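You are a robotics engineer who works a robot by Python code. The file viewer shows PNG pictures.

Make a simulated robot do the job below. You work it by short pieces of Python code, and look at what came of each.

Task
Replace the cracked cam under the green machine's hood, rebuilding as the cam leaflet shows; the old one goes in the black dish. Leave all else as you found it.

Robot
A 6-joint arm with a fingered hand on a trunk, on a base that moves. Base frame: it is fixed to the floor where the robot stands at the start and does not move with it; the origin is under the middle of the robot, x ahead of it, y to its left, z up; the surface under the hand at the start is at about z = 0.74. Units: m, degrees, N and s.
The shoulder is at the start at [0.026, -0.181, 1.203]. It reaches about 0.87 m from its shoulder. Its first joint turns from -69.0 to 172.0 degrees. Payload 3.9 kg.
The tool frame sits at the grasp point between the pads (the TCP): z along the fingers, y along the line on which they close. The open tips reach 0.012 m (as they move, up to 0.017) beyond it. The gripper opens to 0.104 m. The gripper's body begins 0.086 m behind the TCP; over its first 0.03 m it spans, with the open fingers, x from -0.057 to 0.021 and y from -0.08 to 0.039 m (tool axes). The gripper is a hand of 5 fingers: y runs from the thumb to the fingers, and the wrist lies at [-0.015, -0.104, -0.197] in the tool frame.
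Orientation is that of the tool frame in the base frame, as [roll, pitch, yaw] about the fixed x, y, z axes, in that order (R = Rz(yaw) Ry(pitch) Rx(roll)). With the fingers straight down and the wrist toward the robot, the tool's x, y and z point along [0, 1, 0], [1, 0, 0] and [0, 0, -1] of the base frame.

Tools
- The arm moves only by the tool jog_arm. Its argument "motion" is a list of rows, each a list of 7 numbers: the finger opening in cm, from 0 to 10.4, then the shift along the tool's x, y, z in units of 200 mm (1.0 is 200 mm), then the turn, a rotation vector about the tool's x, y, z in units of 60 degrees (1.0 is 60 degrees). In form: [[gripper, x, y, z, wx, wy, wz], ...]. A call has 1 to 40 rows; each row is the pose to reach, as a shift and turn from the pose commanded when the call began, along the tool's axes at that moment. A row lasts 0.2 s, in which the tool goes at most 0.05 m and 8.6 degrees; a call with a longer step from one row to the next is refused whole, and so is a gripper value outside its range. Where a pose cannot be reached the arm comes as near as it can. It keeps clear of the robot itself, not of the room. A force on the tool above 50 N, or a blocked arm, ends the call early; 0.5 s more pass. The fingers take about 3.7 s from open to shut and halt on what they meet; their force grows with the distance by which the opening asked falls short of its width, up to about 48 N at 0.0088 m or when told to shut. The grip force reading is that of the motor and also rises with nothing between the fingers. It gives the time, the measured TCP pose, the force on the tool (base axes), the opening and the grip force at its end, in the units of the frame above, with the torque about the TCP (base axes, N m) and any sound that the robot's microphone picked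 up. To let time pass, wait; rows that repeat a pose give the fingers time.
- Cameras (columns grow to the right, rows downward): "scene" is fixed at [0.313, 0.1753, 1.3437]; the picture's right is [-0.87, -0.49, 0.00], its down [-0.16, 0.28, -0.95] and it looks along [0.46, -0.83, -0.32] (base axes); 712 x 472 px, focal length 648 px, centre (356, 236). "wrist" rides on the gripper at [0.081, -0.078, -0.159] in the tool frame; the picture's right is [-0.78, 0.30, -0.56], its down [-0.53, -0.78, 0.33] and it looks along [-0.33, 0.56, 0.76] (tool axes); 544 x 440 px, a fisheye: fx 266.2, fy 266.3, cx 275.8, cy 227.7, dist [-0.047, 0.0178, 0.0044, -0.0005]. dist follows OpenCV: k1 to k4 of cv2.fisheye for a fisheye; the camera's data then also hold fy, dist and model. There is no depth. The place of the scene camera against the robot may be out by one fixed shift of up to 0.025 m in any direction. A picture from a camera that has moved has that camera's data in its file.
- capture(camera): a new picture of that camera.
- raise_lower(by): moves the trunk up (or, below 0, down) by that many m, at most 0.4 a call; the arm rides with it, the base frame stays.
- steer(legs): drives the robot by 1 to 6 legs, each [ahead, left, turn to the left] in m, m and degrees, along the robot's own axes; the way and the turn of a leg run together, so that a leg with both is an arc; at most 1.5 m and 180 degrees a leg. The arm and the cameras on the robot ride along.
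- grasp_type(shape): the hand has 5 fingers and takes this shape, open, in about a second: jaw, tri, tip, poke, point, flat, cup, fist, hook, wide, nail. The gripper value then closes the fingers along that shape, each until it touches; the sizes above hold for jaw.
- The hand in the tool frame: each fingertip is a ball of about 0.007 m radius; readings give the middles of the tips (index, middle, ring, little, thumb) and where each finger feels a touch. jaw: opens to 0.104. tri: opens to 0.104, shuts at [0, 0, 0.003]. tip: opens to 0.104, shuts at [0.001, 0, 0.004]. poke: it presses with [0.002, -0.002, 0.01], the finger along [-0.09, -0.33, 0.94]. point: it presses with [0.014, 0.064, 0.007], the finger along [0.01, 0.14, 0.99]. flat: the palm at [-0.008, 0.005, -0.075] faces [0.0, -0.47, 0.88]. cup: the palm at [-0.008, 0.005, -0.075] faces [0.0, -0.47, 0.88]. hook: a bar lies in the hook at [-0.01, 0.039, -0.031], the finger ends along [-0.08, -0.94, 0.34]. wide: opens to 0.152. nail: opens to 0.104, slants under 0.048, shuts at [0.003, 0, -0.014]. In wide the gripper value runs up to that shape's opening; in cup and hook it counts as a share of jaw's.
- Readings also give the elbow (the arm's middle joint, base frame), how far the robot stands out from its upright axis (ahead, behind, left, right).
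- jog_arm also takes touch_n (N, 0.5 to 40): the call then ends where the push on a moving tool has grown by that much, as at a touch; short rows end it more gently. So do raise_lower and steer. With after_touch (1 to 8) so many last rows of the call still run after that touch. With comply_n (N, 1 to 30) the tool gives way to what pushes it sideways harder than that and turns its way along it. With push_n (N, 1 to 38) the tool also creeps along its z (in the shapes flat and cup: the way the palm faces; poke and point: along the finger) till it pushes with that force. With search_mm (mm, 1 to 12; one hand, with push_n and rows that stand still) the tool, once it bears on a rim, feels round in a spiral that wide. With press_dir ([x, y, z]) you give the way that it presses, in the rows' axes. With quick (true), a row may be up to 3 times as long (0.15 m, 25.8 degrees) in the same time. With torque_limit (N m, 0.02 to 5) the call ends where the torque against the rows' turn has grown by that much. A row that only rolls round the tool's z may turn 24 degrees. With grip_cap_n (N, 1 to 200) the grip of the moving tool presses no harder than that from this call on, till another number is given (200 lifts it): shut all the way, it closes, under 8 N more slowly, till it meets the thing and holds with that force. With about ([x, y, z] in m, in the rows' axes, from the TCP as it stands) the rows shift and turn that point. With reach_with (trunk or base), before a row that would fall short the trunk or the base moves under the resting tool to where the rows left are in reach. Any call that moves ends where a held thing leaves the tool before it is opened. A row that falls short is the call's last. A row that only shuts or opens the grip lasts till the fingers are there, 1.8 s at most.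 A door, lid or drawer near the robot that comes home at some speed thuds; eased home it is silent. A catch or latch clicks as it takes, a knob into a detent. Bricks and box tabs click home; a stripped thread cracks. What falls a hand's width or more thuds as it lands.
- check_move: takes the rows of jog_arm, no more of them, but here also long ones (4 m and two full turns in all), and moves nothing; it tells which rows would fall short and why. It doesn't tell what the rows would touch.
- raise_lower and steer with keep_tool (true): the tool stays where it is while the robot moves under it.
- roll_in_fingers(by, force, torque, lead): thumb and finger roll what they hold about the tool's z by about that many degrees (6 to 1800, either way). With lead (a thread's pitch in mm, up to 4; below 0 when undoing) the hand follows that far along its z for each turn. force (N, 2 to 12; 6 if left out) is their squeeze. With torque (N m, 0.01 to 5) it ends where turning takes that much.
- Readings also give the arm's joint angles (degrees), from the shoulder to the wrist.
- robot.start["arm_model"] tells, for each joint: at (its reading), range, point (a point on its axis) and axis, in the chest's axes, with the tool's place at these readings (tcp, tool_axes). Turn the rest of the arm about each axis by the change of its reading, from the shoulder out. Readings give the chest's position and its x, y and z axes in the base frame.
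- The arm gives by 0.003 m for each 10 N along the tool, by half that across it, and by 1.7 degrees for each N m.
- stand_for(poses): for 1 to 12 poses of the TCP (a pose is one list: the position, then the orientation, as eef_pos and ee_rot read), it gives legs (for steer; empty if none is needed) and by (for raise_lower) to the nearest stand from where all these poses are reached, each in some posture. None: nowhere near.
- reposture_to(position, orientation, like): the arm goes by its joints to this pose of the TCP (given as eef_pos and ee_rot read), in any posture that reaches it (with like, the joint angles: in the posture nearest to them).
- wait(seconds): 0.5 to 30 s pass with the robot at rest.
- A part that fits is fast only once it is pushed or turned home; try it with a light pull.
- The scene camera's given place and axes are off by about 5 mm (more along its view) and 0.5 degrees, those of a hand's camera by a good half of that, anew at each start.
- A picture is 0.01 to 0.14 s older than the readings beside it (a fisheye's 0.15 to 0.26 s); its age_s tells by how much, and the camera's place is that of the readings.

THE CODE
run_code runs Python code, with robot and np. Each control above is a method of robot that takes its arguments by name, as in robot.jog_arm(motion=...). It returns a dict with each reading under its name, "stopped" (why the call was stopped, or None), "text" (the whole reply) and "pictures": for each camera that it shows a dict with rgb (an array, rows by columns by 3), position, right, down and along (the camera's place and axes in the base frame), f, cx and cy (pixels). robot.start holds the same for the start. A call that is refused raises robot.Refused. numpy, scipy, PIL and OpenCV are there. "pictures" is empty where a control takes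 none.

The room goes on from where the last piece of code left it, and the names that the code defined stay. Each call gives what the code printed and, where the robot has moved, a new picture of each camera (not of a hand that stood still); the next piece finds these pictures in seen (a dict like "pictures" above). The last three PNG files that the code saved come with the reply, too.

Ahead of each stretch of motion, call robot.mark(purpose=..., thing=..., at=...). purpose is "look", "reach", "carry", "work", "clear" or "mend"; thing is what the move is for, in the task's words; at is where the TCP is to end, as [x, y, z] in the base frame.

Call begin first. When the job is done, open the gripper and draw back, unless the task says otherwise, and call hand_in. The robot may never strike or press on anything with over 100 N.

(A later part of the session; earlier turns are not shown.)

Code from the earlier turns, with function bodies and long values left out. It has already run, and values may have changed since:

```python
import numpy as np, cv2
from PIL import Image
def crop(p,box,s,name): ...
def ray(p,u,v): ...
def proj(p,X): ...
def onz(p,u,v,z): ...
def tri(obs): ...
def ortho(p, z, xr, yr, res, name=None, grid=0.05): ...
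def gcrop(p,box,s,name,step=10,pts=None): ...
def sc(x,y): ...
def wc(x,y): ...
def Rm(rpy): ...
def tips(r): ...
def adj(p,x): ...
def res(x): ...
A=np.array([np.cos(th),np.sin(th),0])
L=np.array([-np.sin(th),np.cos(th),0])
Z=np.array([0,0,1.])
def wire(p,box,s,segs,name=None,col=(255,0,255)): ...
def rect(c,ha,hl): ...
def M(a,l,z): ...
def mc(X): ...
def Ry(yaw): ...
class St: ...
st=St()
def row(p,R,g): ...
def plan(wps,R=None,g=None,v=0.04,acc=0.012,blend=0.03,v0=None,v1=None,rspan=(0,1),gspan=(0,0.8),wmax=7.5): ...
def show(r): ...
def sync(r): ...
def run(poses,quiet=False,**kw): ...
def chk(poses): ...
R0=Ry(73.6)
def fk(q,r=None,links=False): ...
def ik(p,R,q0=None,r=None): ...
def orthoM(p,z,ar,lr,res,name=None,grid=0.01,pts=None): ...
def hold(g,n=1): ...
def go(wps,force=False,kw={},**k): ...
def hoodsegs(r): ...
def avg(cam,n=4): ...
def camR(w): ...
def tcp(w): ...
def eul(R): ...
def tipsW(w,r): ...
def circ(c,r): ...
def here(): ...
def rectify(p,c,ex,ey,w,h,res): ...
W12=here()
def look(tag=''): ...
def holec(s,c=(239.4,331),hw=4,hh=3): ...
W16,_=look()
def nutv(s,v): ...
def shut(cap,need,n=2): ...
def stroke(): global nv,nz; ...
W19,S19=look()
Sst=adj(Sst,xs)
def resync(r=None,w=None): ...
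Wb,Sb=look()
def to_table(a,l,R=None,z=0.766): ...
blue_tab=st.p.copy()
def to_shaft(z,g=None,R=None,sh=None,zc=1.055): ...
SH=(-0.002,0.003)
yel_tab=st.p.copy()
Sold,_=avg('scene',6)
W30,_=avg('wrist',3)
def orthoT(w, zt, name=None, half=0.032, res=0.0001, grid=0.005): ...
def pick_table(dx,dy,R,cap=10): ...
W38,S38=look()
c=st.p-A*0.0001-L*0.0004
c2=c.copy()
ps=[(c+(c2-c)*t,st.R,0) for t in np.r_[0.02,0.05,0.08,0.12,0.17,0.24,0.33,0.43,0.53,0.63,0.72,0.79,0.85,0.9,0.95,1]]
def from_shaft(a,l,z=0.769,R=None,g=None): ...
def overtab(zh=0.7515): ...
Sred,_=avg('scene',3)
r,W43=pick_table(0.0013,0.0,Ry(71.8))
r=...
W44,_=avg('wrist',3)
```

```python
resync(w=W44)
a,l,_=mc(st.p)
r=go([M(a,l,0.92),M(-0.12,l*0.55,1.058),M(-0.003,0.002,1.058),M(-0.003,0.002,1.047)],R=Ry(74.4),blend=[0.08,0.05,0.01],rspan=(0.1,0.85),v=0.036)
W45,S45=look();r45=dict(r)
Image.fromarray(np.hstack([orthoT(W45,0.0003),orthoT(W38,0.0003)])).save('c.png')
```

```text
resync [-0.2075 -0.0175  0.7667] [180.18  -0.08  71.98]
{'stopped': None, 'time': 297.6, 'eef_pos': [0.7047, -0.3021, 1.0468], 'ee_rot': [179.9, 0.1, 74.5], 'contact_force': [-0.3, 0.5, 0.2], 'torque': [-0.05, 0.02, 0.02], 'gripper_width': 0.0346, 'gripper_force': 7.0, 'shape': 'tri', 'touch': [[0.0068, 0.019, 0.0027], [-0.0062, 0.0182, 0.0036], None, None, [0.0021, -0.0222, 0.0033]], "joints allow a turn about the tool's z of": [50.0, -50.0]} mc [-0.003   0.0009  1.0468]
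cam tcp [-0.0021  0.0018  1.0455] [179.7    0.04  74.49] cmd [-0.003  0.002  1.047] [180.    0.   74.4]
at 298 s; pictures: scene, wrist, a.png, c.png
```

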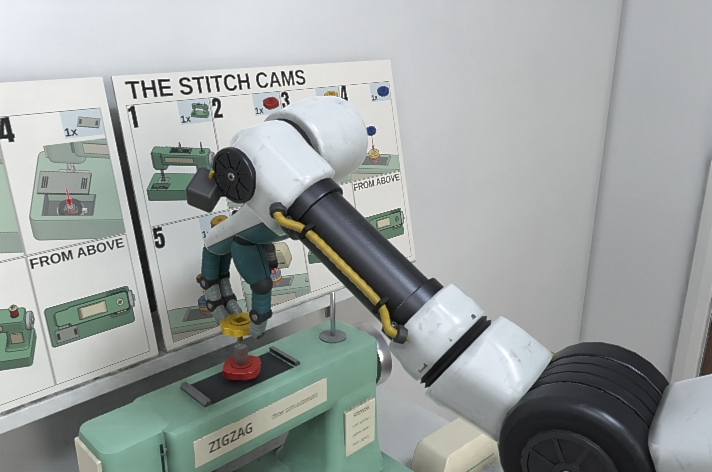

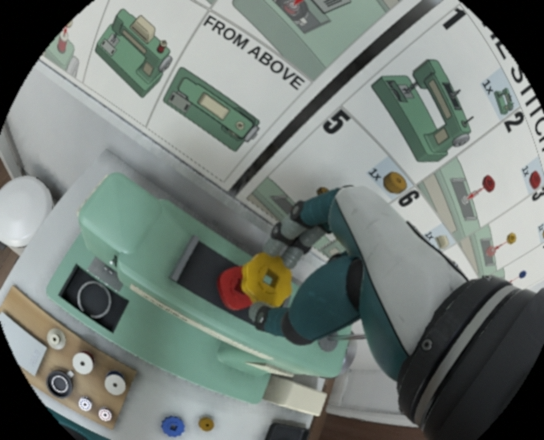

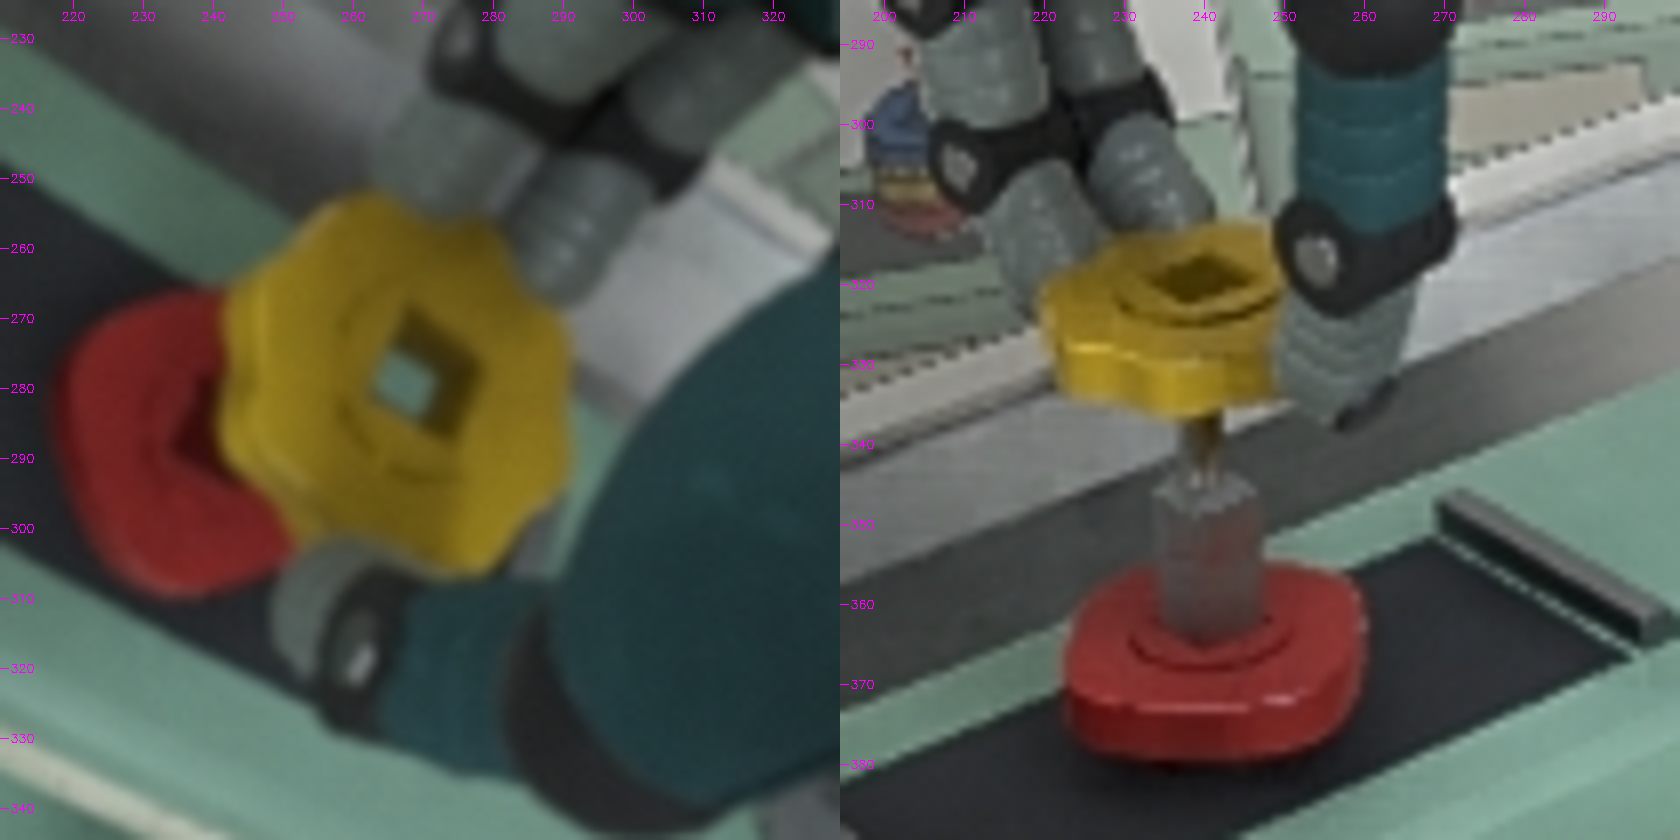

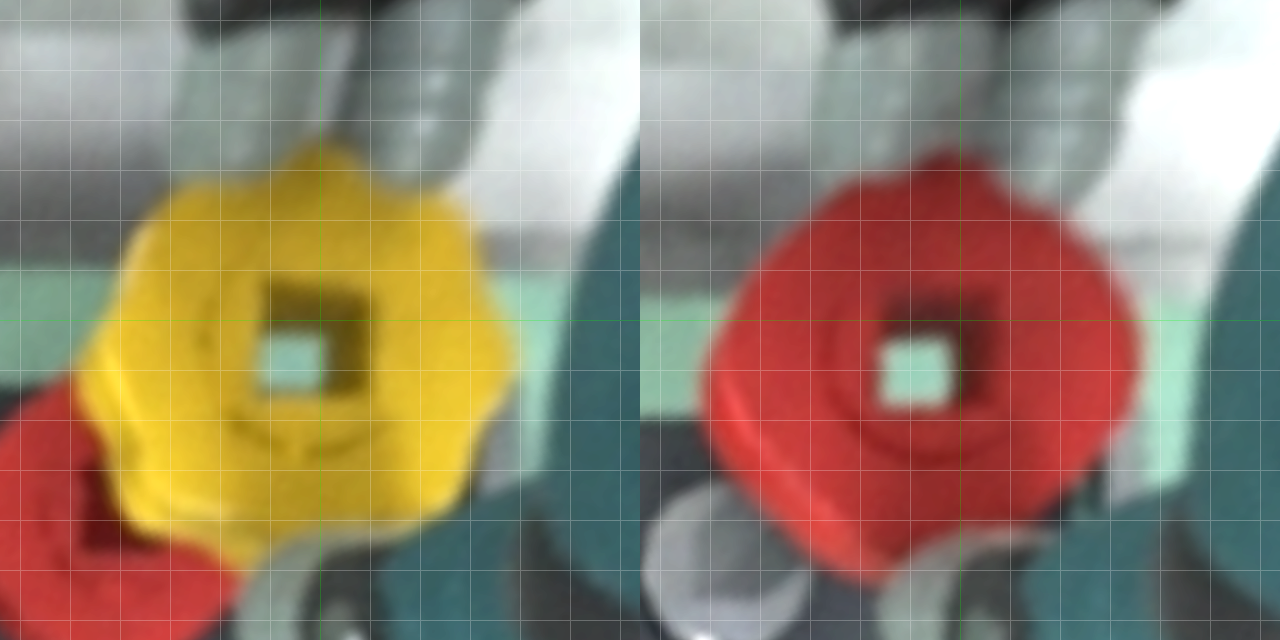

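```python
def insert(da,dl,yaw,zend):
    c=st.p+A*da+L*dl;zs=[st.p[2]-0.003,1.040,1.036,1.033,1.031,1.0295,1.028,1.0265,1.025,1.0235,1.022]
    z=1.022
    while z>zend+0.001:
        z=max(zend,z-(0.003 if z>zend+0.011 else 0.002));zs.append(z)
    return run([(np.array([c[0],c[1],z]),Ry(yaw),0) for z in zs],touch_n=5.5)
r=insert(0.0006,0.0006,75.5,1.001)
W46,S46=look()
```

```text
{'stopped': "stopped in row 20: the force on the tool changed by as much as was asked; the commanded pose now lies on the row's line, as far along as the tool got", 'time': 302.2, 'eef_pos': [0.7063, -0.3021, 1.0061], 'ee_rot': [179.7, -0.1, 75.4], 'contact_force': [0.3, -0.8, 0.6], 'torque': [-0.01, 0.01, -0.04], 'gripper_width': 0.0341, 'gripper_force': 10.2, 'shape': 'tri', 'touch': [[0.0068, 0.0188, 0.0036], [-0.0068, 0.0179, 0.0028], None, None, [0.0012, -0.0225, 0.0033]], "joints allow a turn about the tool's z of": [60.0, -50.0], 'stopped in row 20': "the force on the tool changed by as much as was asked; the commanded pose now lies on the row's line, as far along as the tool got"} mc [-0.0014  0.0013  1.0061]
cam tcp [-0.0009  0.0016  1.0073] [179.65  -0.01  75.53] cmd [-0.0014  0.0013  1.0061] [179.7  -0.1  75.4]
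at 302 s; pictures: scene, wrist, a.png
```

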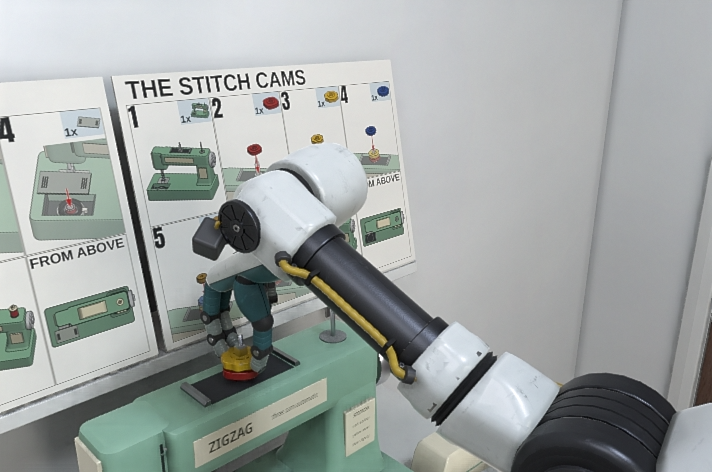

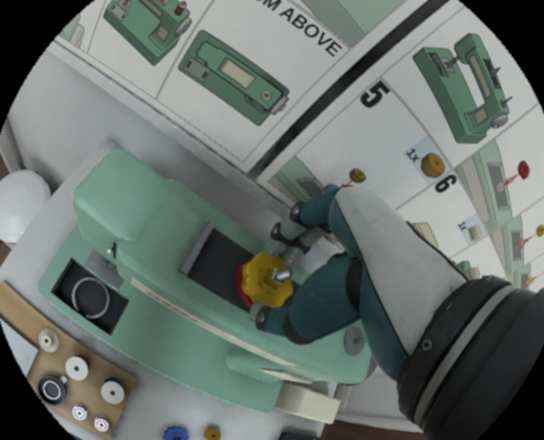

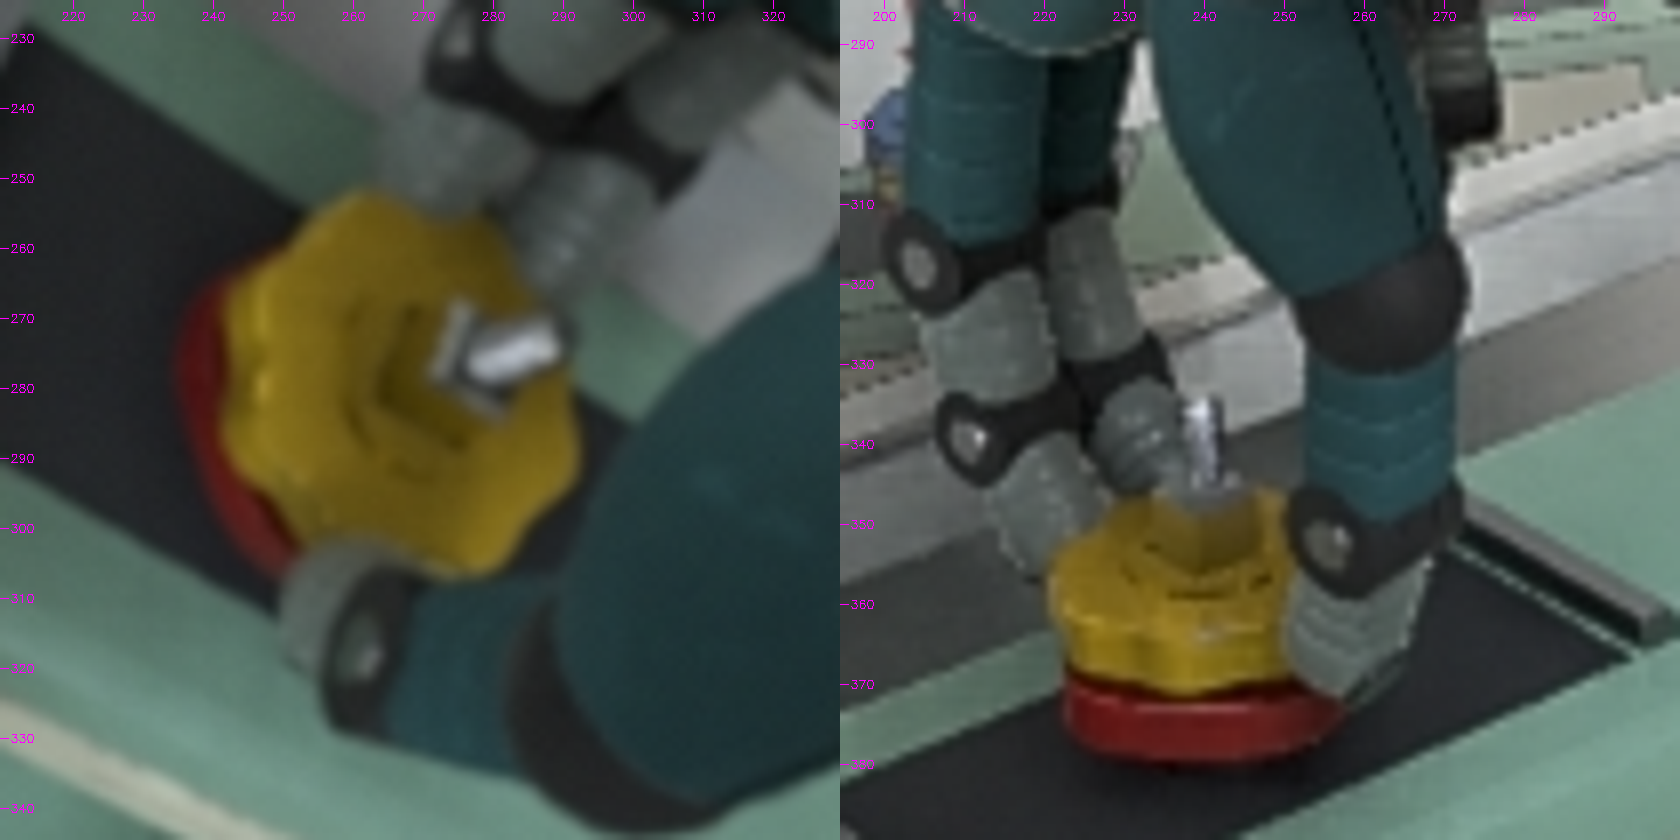

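```python
robot.mark(purpose='clear',thing='yellow cam',at=list(M(-0.002,0.001,1.05)))
r=run(hold(5.4,1),quiet=True);print(r['gripper_width'],r.get('heard'));resync()
robot.mark(purpose='reach',thing='blue cam',at=list(blue_tab))
a,l,_=mc(blue_tab)
r=from_shaft(a+0.001,l)
W47=overtab()
```

```text
0.0543 None
resync [-0.0022  0.0028  1.0051] [180.06   0.23  75.5 ]
{'stopped': None, 'time': 307.9, 'eef_pos': [0.4829, -0.3112, 0.7697], 'ee_rot': [-180.0, 0.0, 73.5], 'contact_force': [0.5, 0.4, 0.7], 'torque': [0.0, 0.0, 0.01], 'gripper_width': 0.0543, 'gripper_force': 0.1, 'shape': 'tri', "joints allow a turn about the tool's z of": [110.0, -120.0]} mc [-0.2132 -0.0705  0.7697]
0.01858868373346434 [-0.2114 -0.0702  0.7705] [179.95   0.08  73.44]
at 308 s; pictures: scene, wrist, a.png
```

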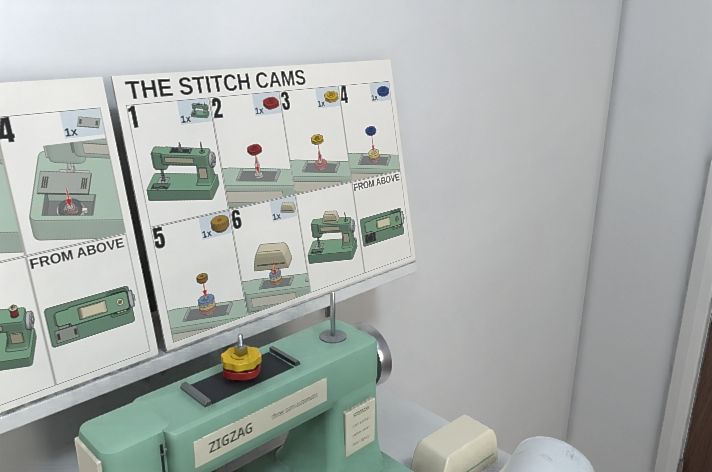

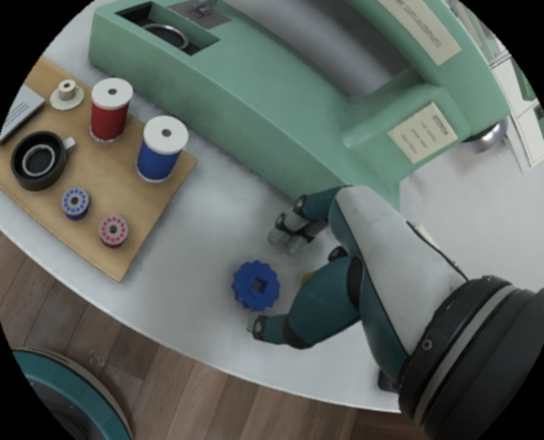

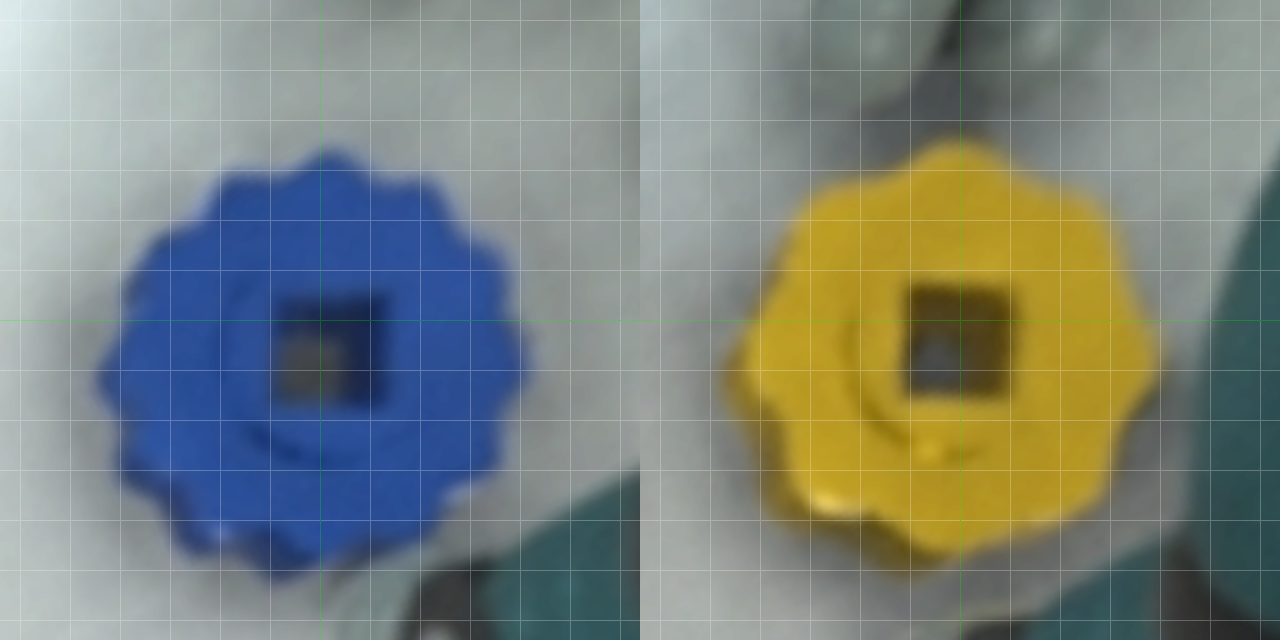

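```python
r,W48=pick_table(-0.0013,-0.0009,Ry(73.3))
if sum(t is not None for t in r.get('touch',[]))==3 and r['gripper_force']>5:
    robot.mark(purpose='carry',thing='blue cam',at=list(M(*SH,1.018)))
    r=run(plan([st.p+Z*0.016],v=0.006,acc=0.002,v1=0.006));print(r['fingertips'])
W49,_=avg('wrist',3)
Image.fromarray(np.hstack([orthoT(W48,0.0003),orthoT(W49,0.0003)])).save('a.png')
```

```text
stopped in row 10: the force on the tool changed by as much as was asked; the commanded pose now lies on the row's line, as far along as the tool got [-0.213  -0.0722  0.7522] [0.1, 0.0, 0.8]
cam tcp [-0.2133 -0.0728  0.751 ] [179.94  -0.01  73.49] cmd [-0.213  -0.0722  0.7522] [180.    0.   73.3]
{'stopped': None, 'time': 312.5, 'eef_pos': [0.4821, -0.3132, 0.7523], 'ee_rot': [179.9, 0.0, 73.5], 'contact_force': [-0.1, 0.2, 2.9], 'mean force': [0.25, -0.11, 3.1], 'torque': [0.03, 0.0, 0.0], 'gripper_width': 0.0338, 'gripper_force': 9.8, 'shape': 'tri', 'touch': [[0.0092, 0.0202, 0.0062], [-0.0069, 0.0166, 0.0039], None, None, [0.0007, -0.0241, 0.0049]], "joints allow a turn about the tool's z of": [110.0, -130.0]} mc [-0.2134 -0.0726  0.7523]
[[0.0091, 0.023, 0.0034], [-0.0089, 0.0224, 0.0043], [-0.0254, -0.0071, -0.0627], [-0.0359, -0.0082, -0.0679], [-0.0006, -0.0278, 0.0026]]
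{'stopped': None, 'time': 313.8, 'eef_pos': [0.48, -0.314, 0.768], 'ee_rot': [-180.0, 0.0, 73.5], 'contact_force': [-0.4, 0.3, 0.1], 'torque': [0.0, -0.02, -0.03], 'gripper_width': 0.0341, 'gripper_force': 7.2, 'shape': 'tri', 'touch': [[0.0068, 0.019, 0.004], [-0.0066, 0.0174, 0.0042], None, None, [0.0015, -0.0223, 0.0024]], "joints allow a turn about the tool's z of": [110.0, -120.0]} mc [-0.2152 -0.074   0.768 ]
[[0.0082, 0.0234, 0.0036], [-0.0089, 0.0224, 0.0043], [-0.0258, -0.0042, -0.0664], [-0.0367, -0.0059, -0.0707], [-0.0006, -0.0278, 0.0026]]
at 314 s; pictures: scene, wrist, a.png
```

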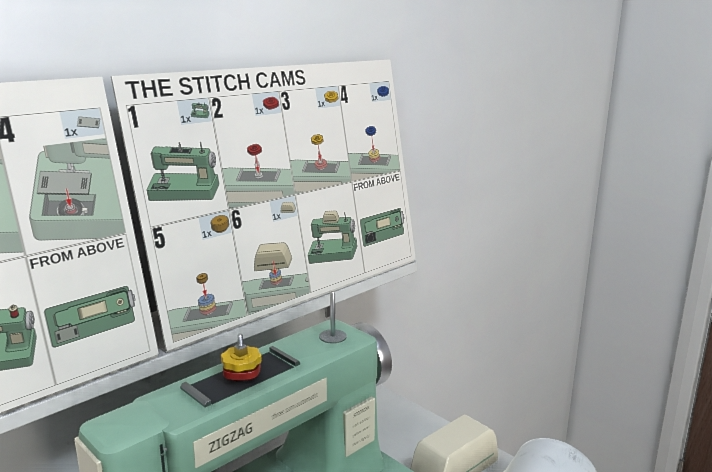

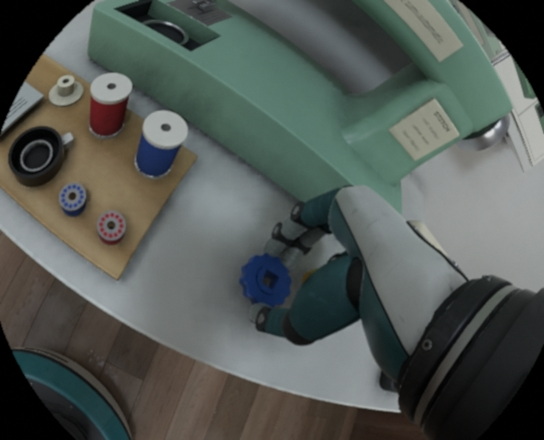

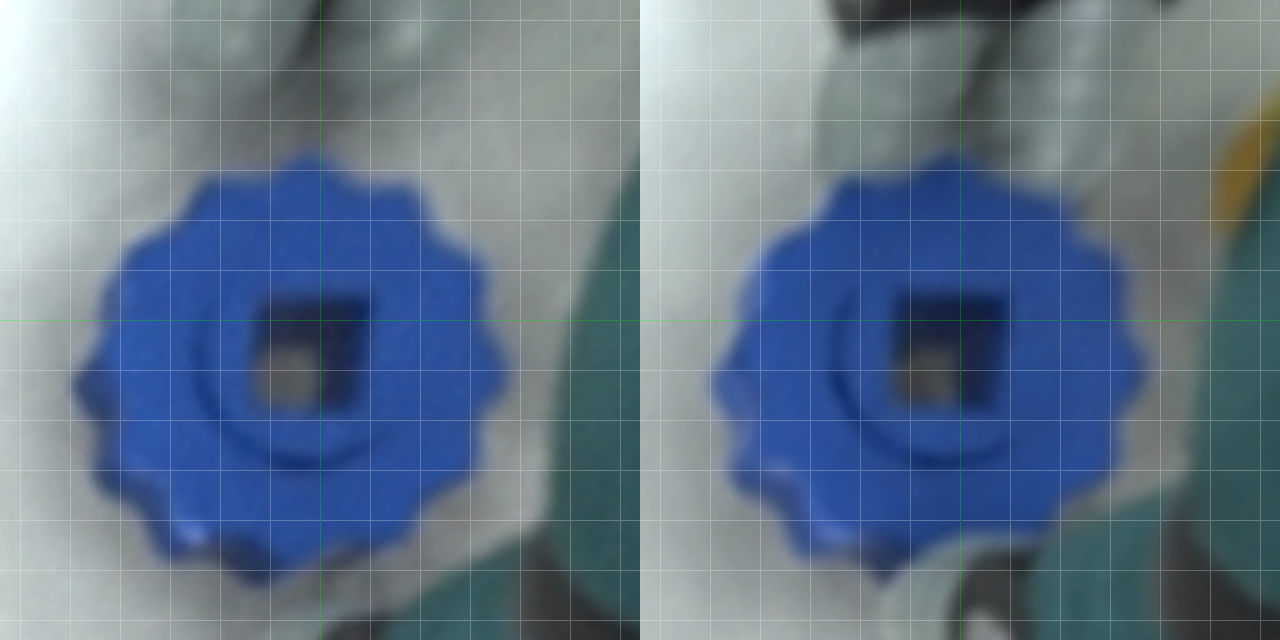

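```python
resync(w=W49)
a,l,_=mc(st.p)
r=go([M(a,l,0.92),M(-0.12,l*0.55,1.058),M(-0.0012,0.0015,1.058),M(-0.0012,0.0015,1.047)],R=Ry(75),blend=[0.08,0.05,0.01],rspan=(0.1,0.85),v=0.036)
W50,S50=look();r50=dict(r)
Image.fromarray(np.hstack([orthoT(W50,0.0003),orthoT(Wb,-0.003)])).save('c.png')
```

```text
resync [-0.2148 -0.0738  0.7681] [180.     0.06  73.45]
{'stopped': None, 'time': 317.9, 'eef_pos': [0.7073, -0.3044, 1.0479], 'ee_rot': [179.8, -0.1, 74.9], 'contact_force': [0.1, 0.3, 0.2], 'torque': [-0.02, 0.02, -0.02], 'gripper_width': 0.0338, 'gripper_force': 7.4, 'shape': 'tri', 'touch': [[0.0079, 0.0195, 0.004], [-0.0057, 0.0164, 0.0033], None, None, [0.0012, -0.0224, 0.0031]], "joints allow a turn about the tool's z of": [50.0, -50.0]} mc [ 0.0002 -0.0006  1.0479]
cam tcp [-0.0006  0.0005  1.0475] [179.68  -0.11  74.96] cmd [-0.0012  0.0015  1.047 ] [180.   0.  75.]
at 318 s; pictures: scene, wrist, a.png, c.png
```

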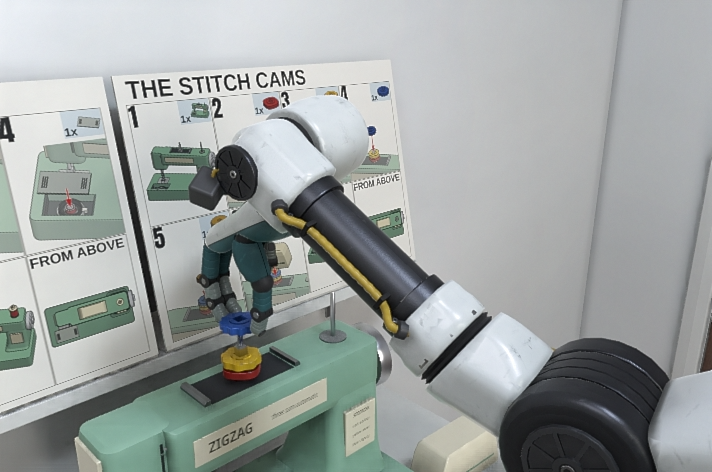

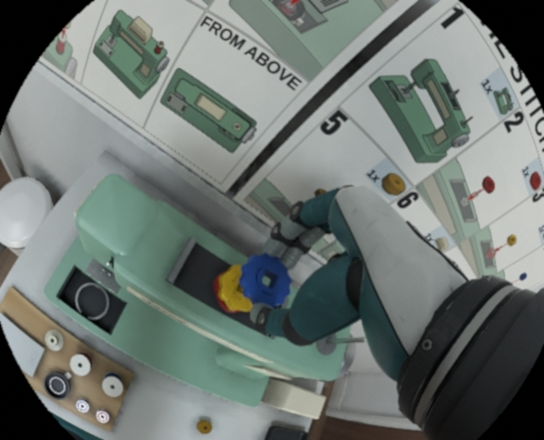

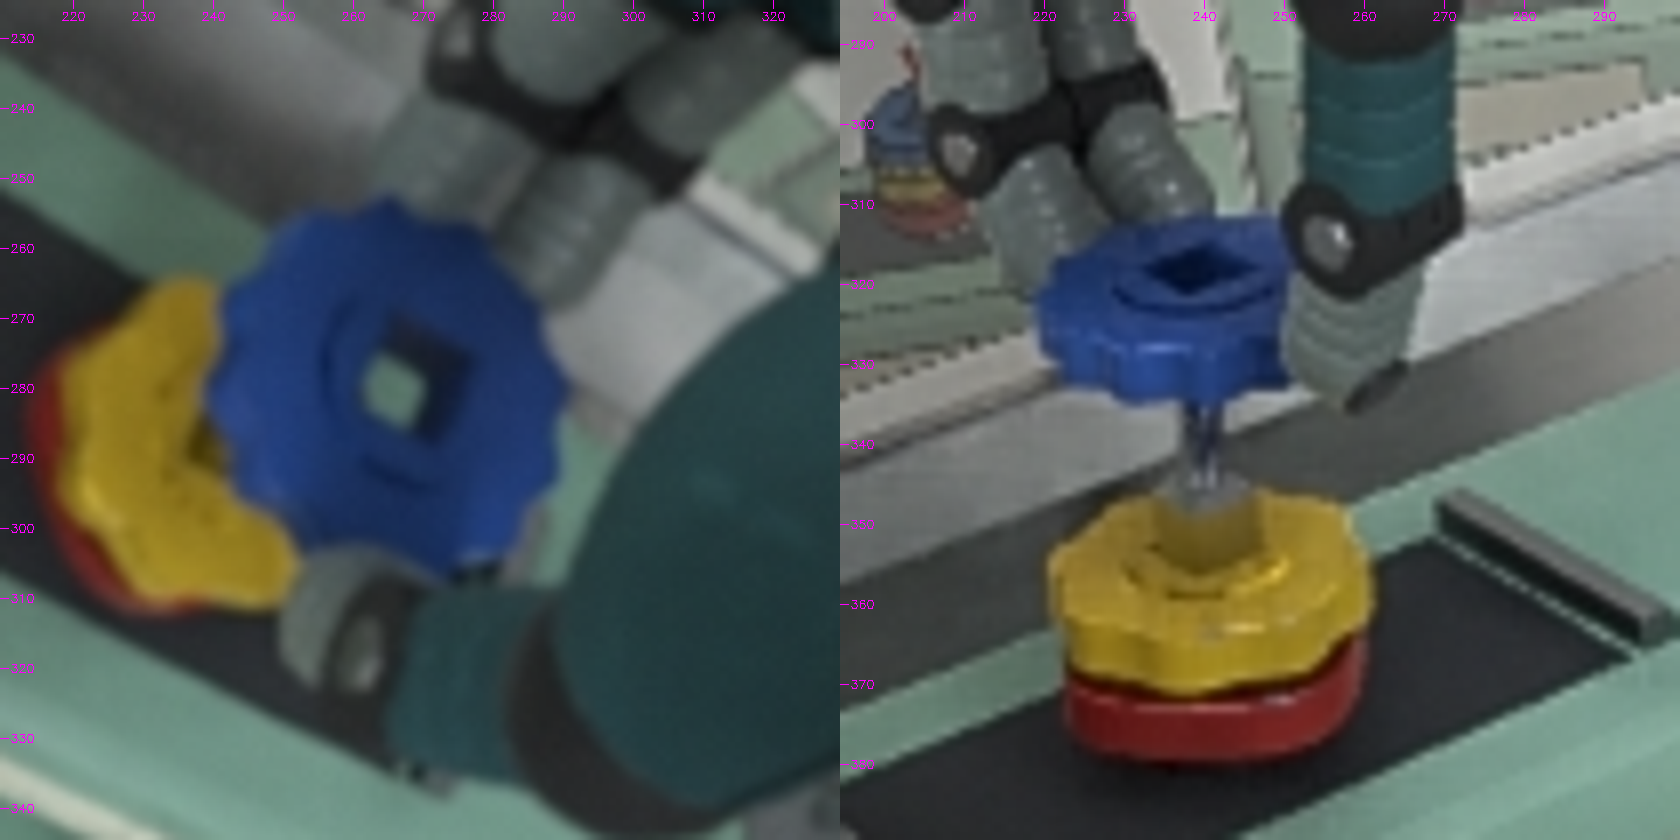

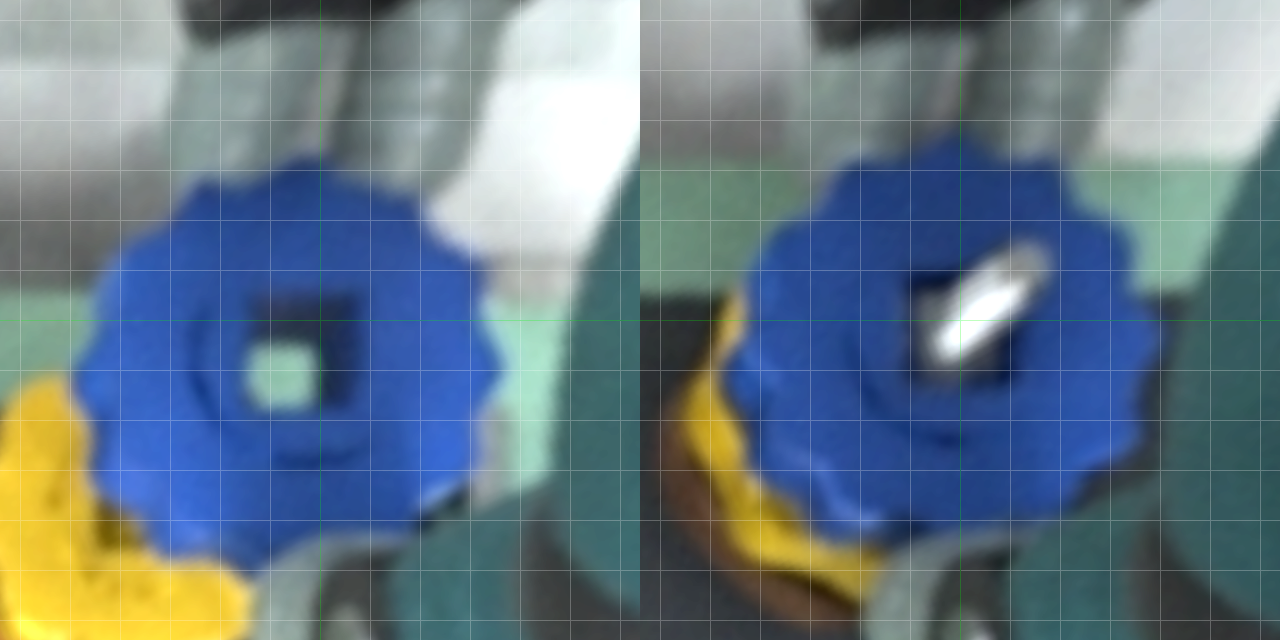

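```python
r=insert(0.0001,0.001,74.7,1.012)
W51,S51=look()
```

```text
{'stopped': "stopped in row 16: the force on the tool changed by as much as was asked; the commanded pose now lies on the row's line, as far along as the tool got", 'time': 321.8, 'eef_pos': [0.7074, -0.3017, 1.0165], 'ee_rot': [179.6, -0.1, 74.4], 'contact_force': [-0.6, -2.9, 0.0], 'torque': [0.0, 0.02, 0.04], 'gripper_width': 0.0344, 'gripper_force': 10.1, 'shape': 'tri', 'touch': [[0.0078, 0.0193, 0.0039], [-0.0073, 0.0171, 0.0037], None, None, [-0.0001, -0.0219, 0.0033]], "joints allow a turn about the tool's z of": [50.0, -50.0], 'stopped in row 16': "the force on the tool changed by as much as was asked; the commanded pose now lies on the row's line, as far along as the tool got"} mc [-0.0005  0.002   1.0165]
cam tcp [0.0002 0.0012 1.017 ] [179.46  -0.01  74.46] cmd [-0.0005  0.002   1.0165] [179.6  -0.1  74.4]
at 322 s; pictures: scene, wrist, a.png
```

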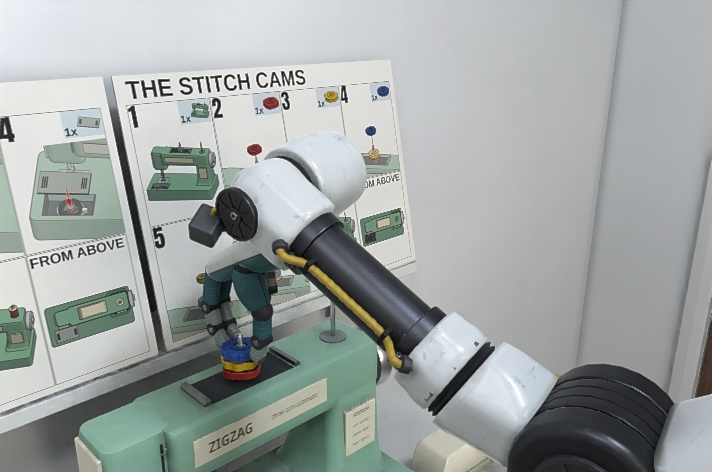

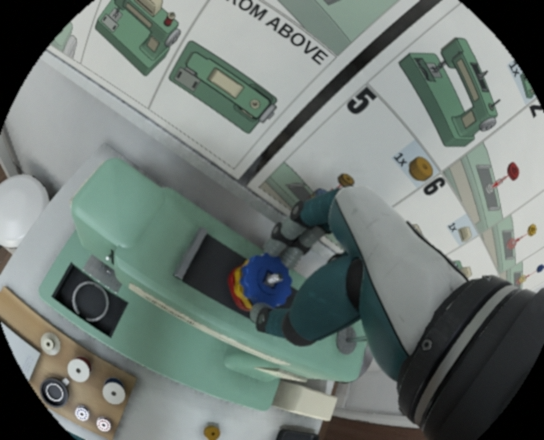

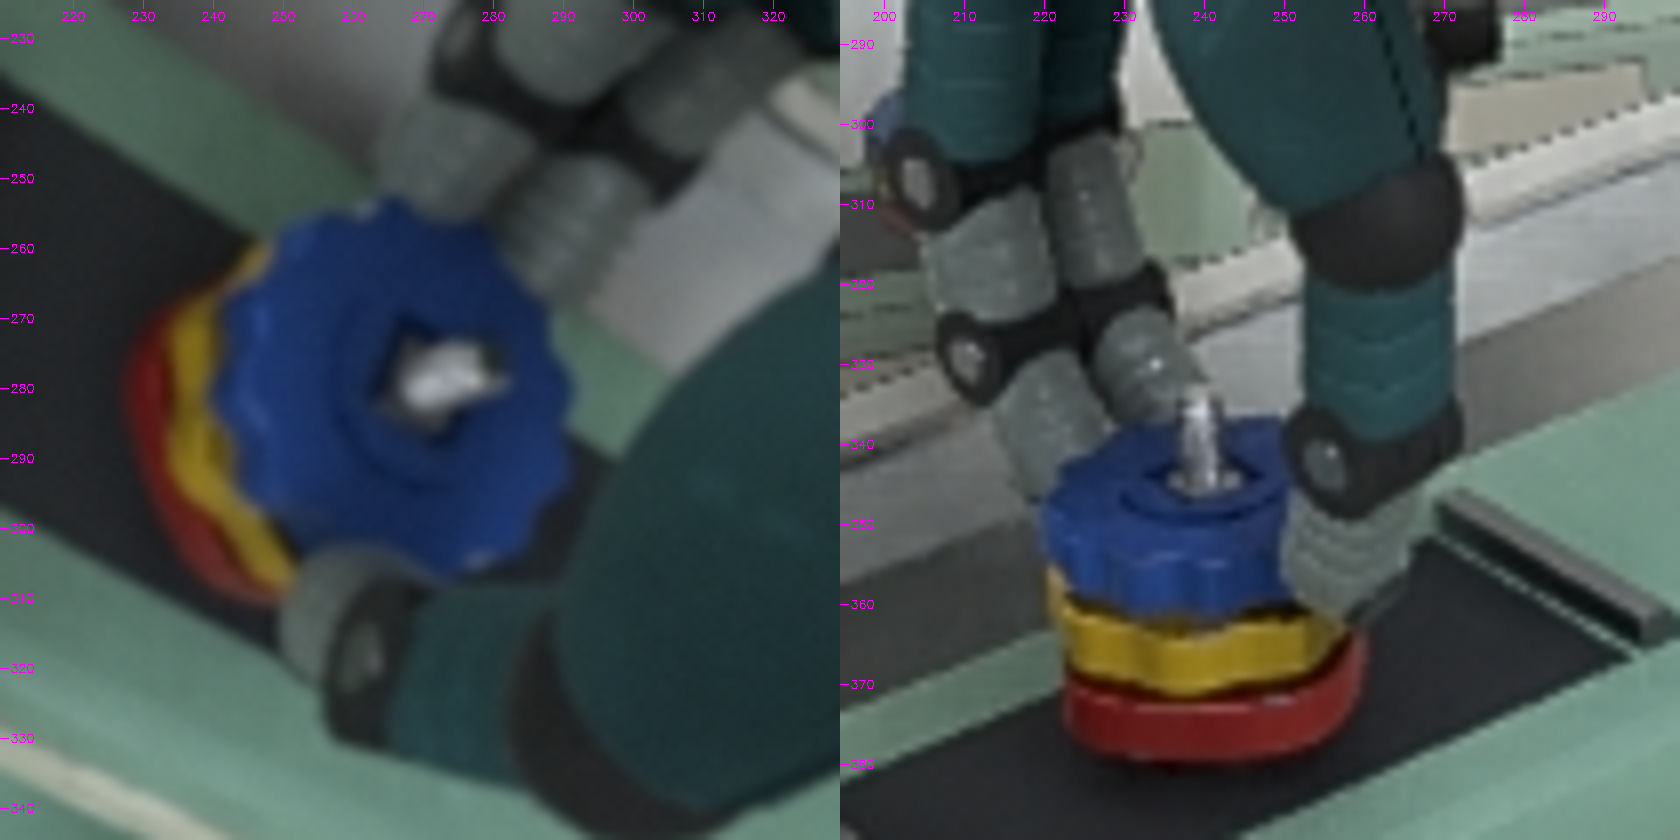

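```python
robot.mark(purpose='clear',thing='blue cam',at=list(M(-0.002,0.001,1.05)))
r=run(hold(5.4,1),quiet=True);print(r['gripper_width'],r.get('heard'));resync()
robot.mark(purpose='reach',thing='brass nut',at=list(M(-0.189,-0.125,0.752)))
r=from_shaft(-0.189,-0.125,z=0.772,R=Ry(90))
W52,_=avg('wrist',3);zt=(tcp(W52)[0][2]+st.r['eef_pos'][2])/2-0.7535;print(zt)
Image.fromarray(np.hstack([orthoT(W52,zt),orthoT(W12,-0.002)])).save('a.png')
Snew,_=avg('scene',3)
Image.fromarray(np.hstack([np.array(Image.fromarray(s['rgb']).crop((210,325,275,390)).resize((650,650),Image.BICUBIC)) for s in(Snew,Sst)])).save('b.png')
```

```text
0.0541 None
resync [0.     0.0032 1.0156] [179.68  -0.22  74.43]
{'stopped': None, 'time': 327.5, 'eef_pos': [0.4895, -0.373, 0.775], 'ee_rot': [-179.9, 0.2, 90.1], 'contact_force': [-0.4, 0.1, -0.4], 'torque': [0.04, -0.03, 0.01], 'gripper_width': 0.0543, 'gripper_force': 0.1, 'shape': 'tri', "joints allow a turn about the tool's z of": [130.0, -130.0]} mc [-0.1894 -0.1279  0.775 ]
0.0206712298469528
at 328 s; pictures: scene, wrist, a.png, b.png
```

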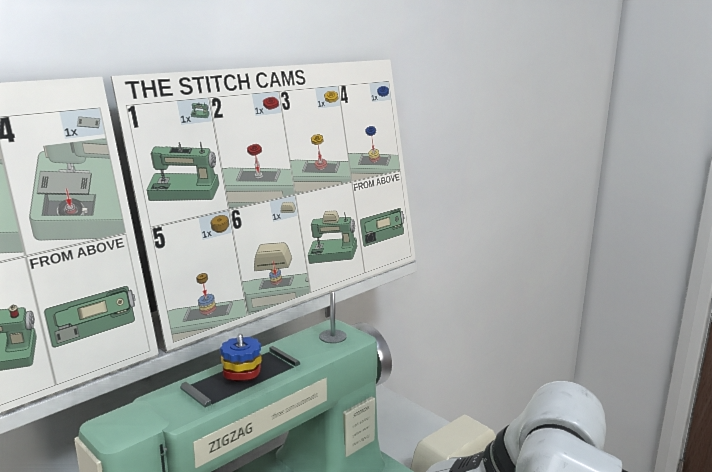

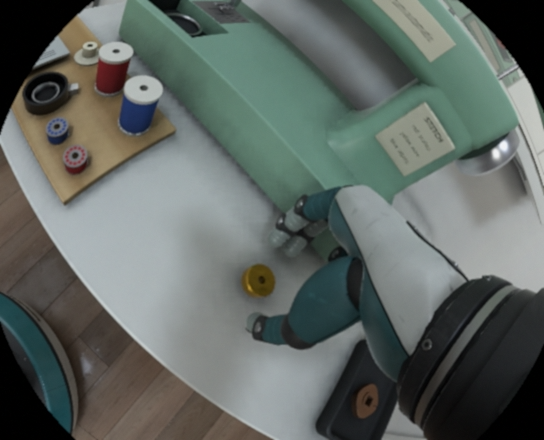

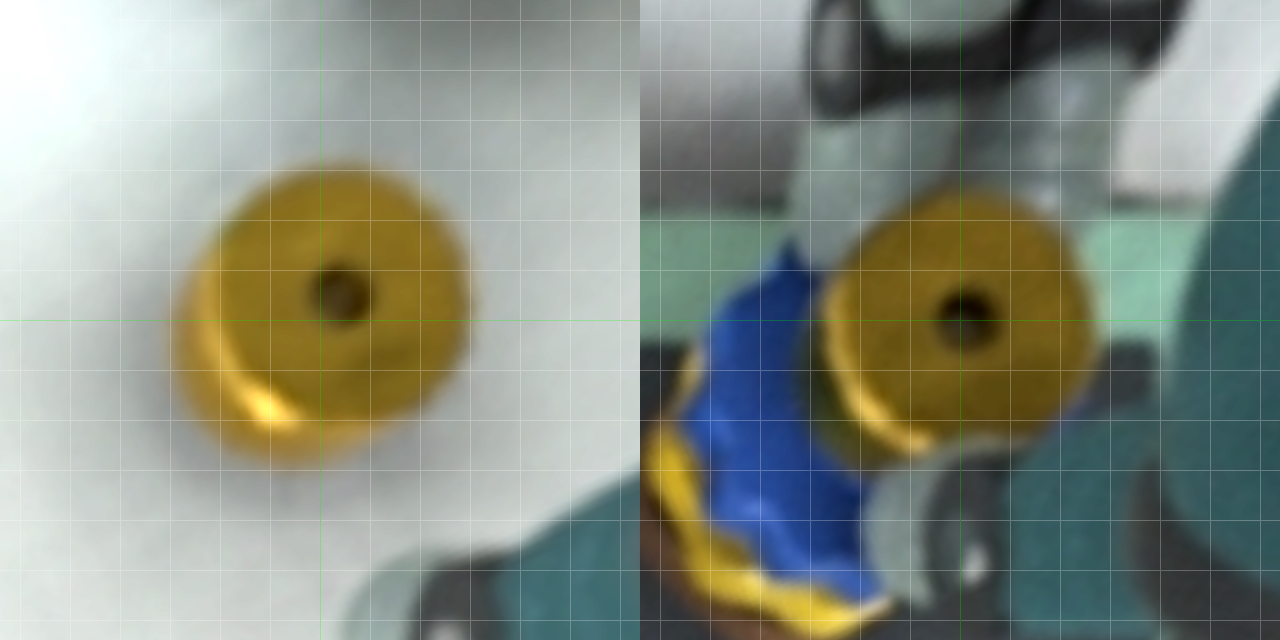

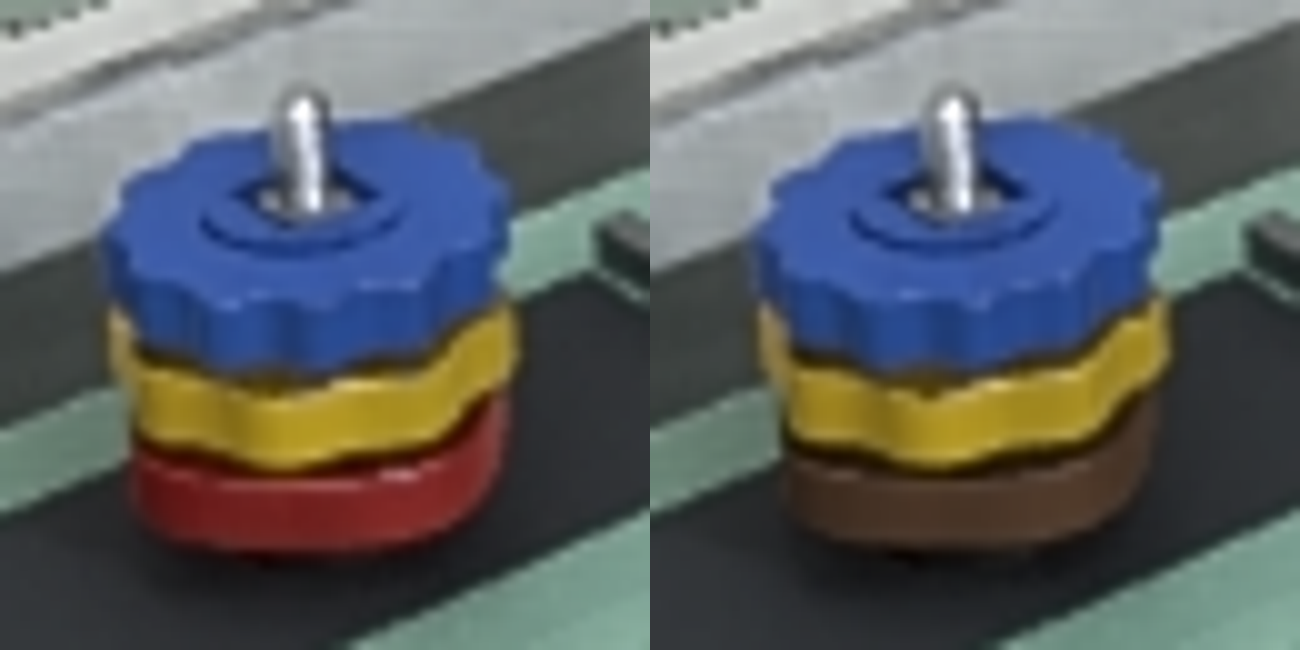

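```python
resync(w=W52);st.R=Ry(90);st.g=4.2
r,W53=pick_table(-0.0007,0.0021,Ry(90))
if sum(t is not None for t in r.get('touch',[]))==3 and r['gripper_force']>5:
    robot.mark(purpose='carry',thing='brass nut',at=list(M(-0.002,0.0035,1.034)))
    r=run(plan([st.p+Z*0.016],v=0.006,acc=0.002,v1=0.006));print(r['fingertips'])
W54,_=avg('wrist',3)
Image.fromarray(np.hstack([orthoT(W53,-0.0017),orthoT(W54,-0.0017)])).save('a.png')
Image.fromarray(np.hstack([orthoT(W16,-0.001),orthoT(W19,-0.002)])).save('b.png')
```

```text
resync [-0.1898 -0.1274  0.7742] [180.16   0.11  90.11]
stopped in row 12: the force on the tool changed by as much as was asked; the commanded pose now lies on the row's line, as far along as the tool got [-0.1876 -0.1274  0.7522] [0.4, 0.5, 0.4]
cam tcp [-0.1877 -0.1274  0.7513] [180.17   0.13  89.96] cmd [-0.1876 -0.1274  0.7522] [180.   0.  90.]
{'stopped': None, 'time': 332.7, 'eef_pos': [0.491, -0.373, 0.752], 'ee_rot': [-179.9, 0.2, 90.1], 'contact_force': [-0.4, -0.2, 1.7], 'mean force': [-0.62, -0.24, 1.87], 'torque': [0.01, 0.02, 0.01], 'gripper_width': 0.0204, 'gripper_force': 10.0, 'shape': 'tri', 'touch': [[0.0055, 0.0133, 0.0059], [-0.0052, 0.011, 0.0029], None, None, [-0.0003, -0.0163, 0.0044]], "joints allow a turn about the tool's z of": [170.0, -110.0]} mc [-0.188  -0.1275  0.752 ]
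[[0.0086, 0.0165, 0.0036], [-0.0094, 0.0153, 0.0029], [-0.0238, -0.007, -0.0644], [-0.0362, -0.0078, -0.0693], [-0.0009, -0.0187, 0.003]]
{'stopped': None, 'time': 333.9, 'eef_pos': [0.4901, -0.3733, 0.767], 'ee_rot': [-179.9, 0.2, 90.1], 'contact_force': [-0.3, -0.3, -0.2], 'torque': [-0.01, -0.03, 0.02], 'gripper_width': 0.0204, 'gripper_force': 10.3, 'shape': 'tri', 'touch': [[0.006, 0.0122, 0.0042], [-0.0049, 0.0108, 0.003], None, None, [0.0006, -0.0137, 0.0026]], "joints allow a turn about the tool's z of": [140.0, -120.0]} mc [-0.1887 -0.128   0.767 ]
[[0.0086, 0.0165, 0.0036], [-0.0094, 0.0153, 0.0029], [-0.0249, -0.0036, -0.066], [-0.0368, -0.0046, -0.0713], [-0.0009, -0.0187, 0.003]]
at 334 s; pictures: scene, wrist, a.png, b.png
```

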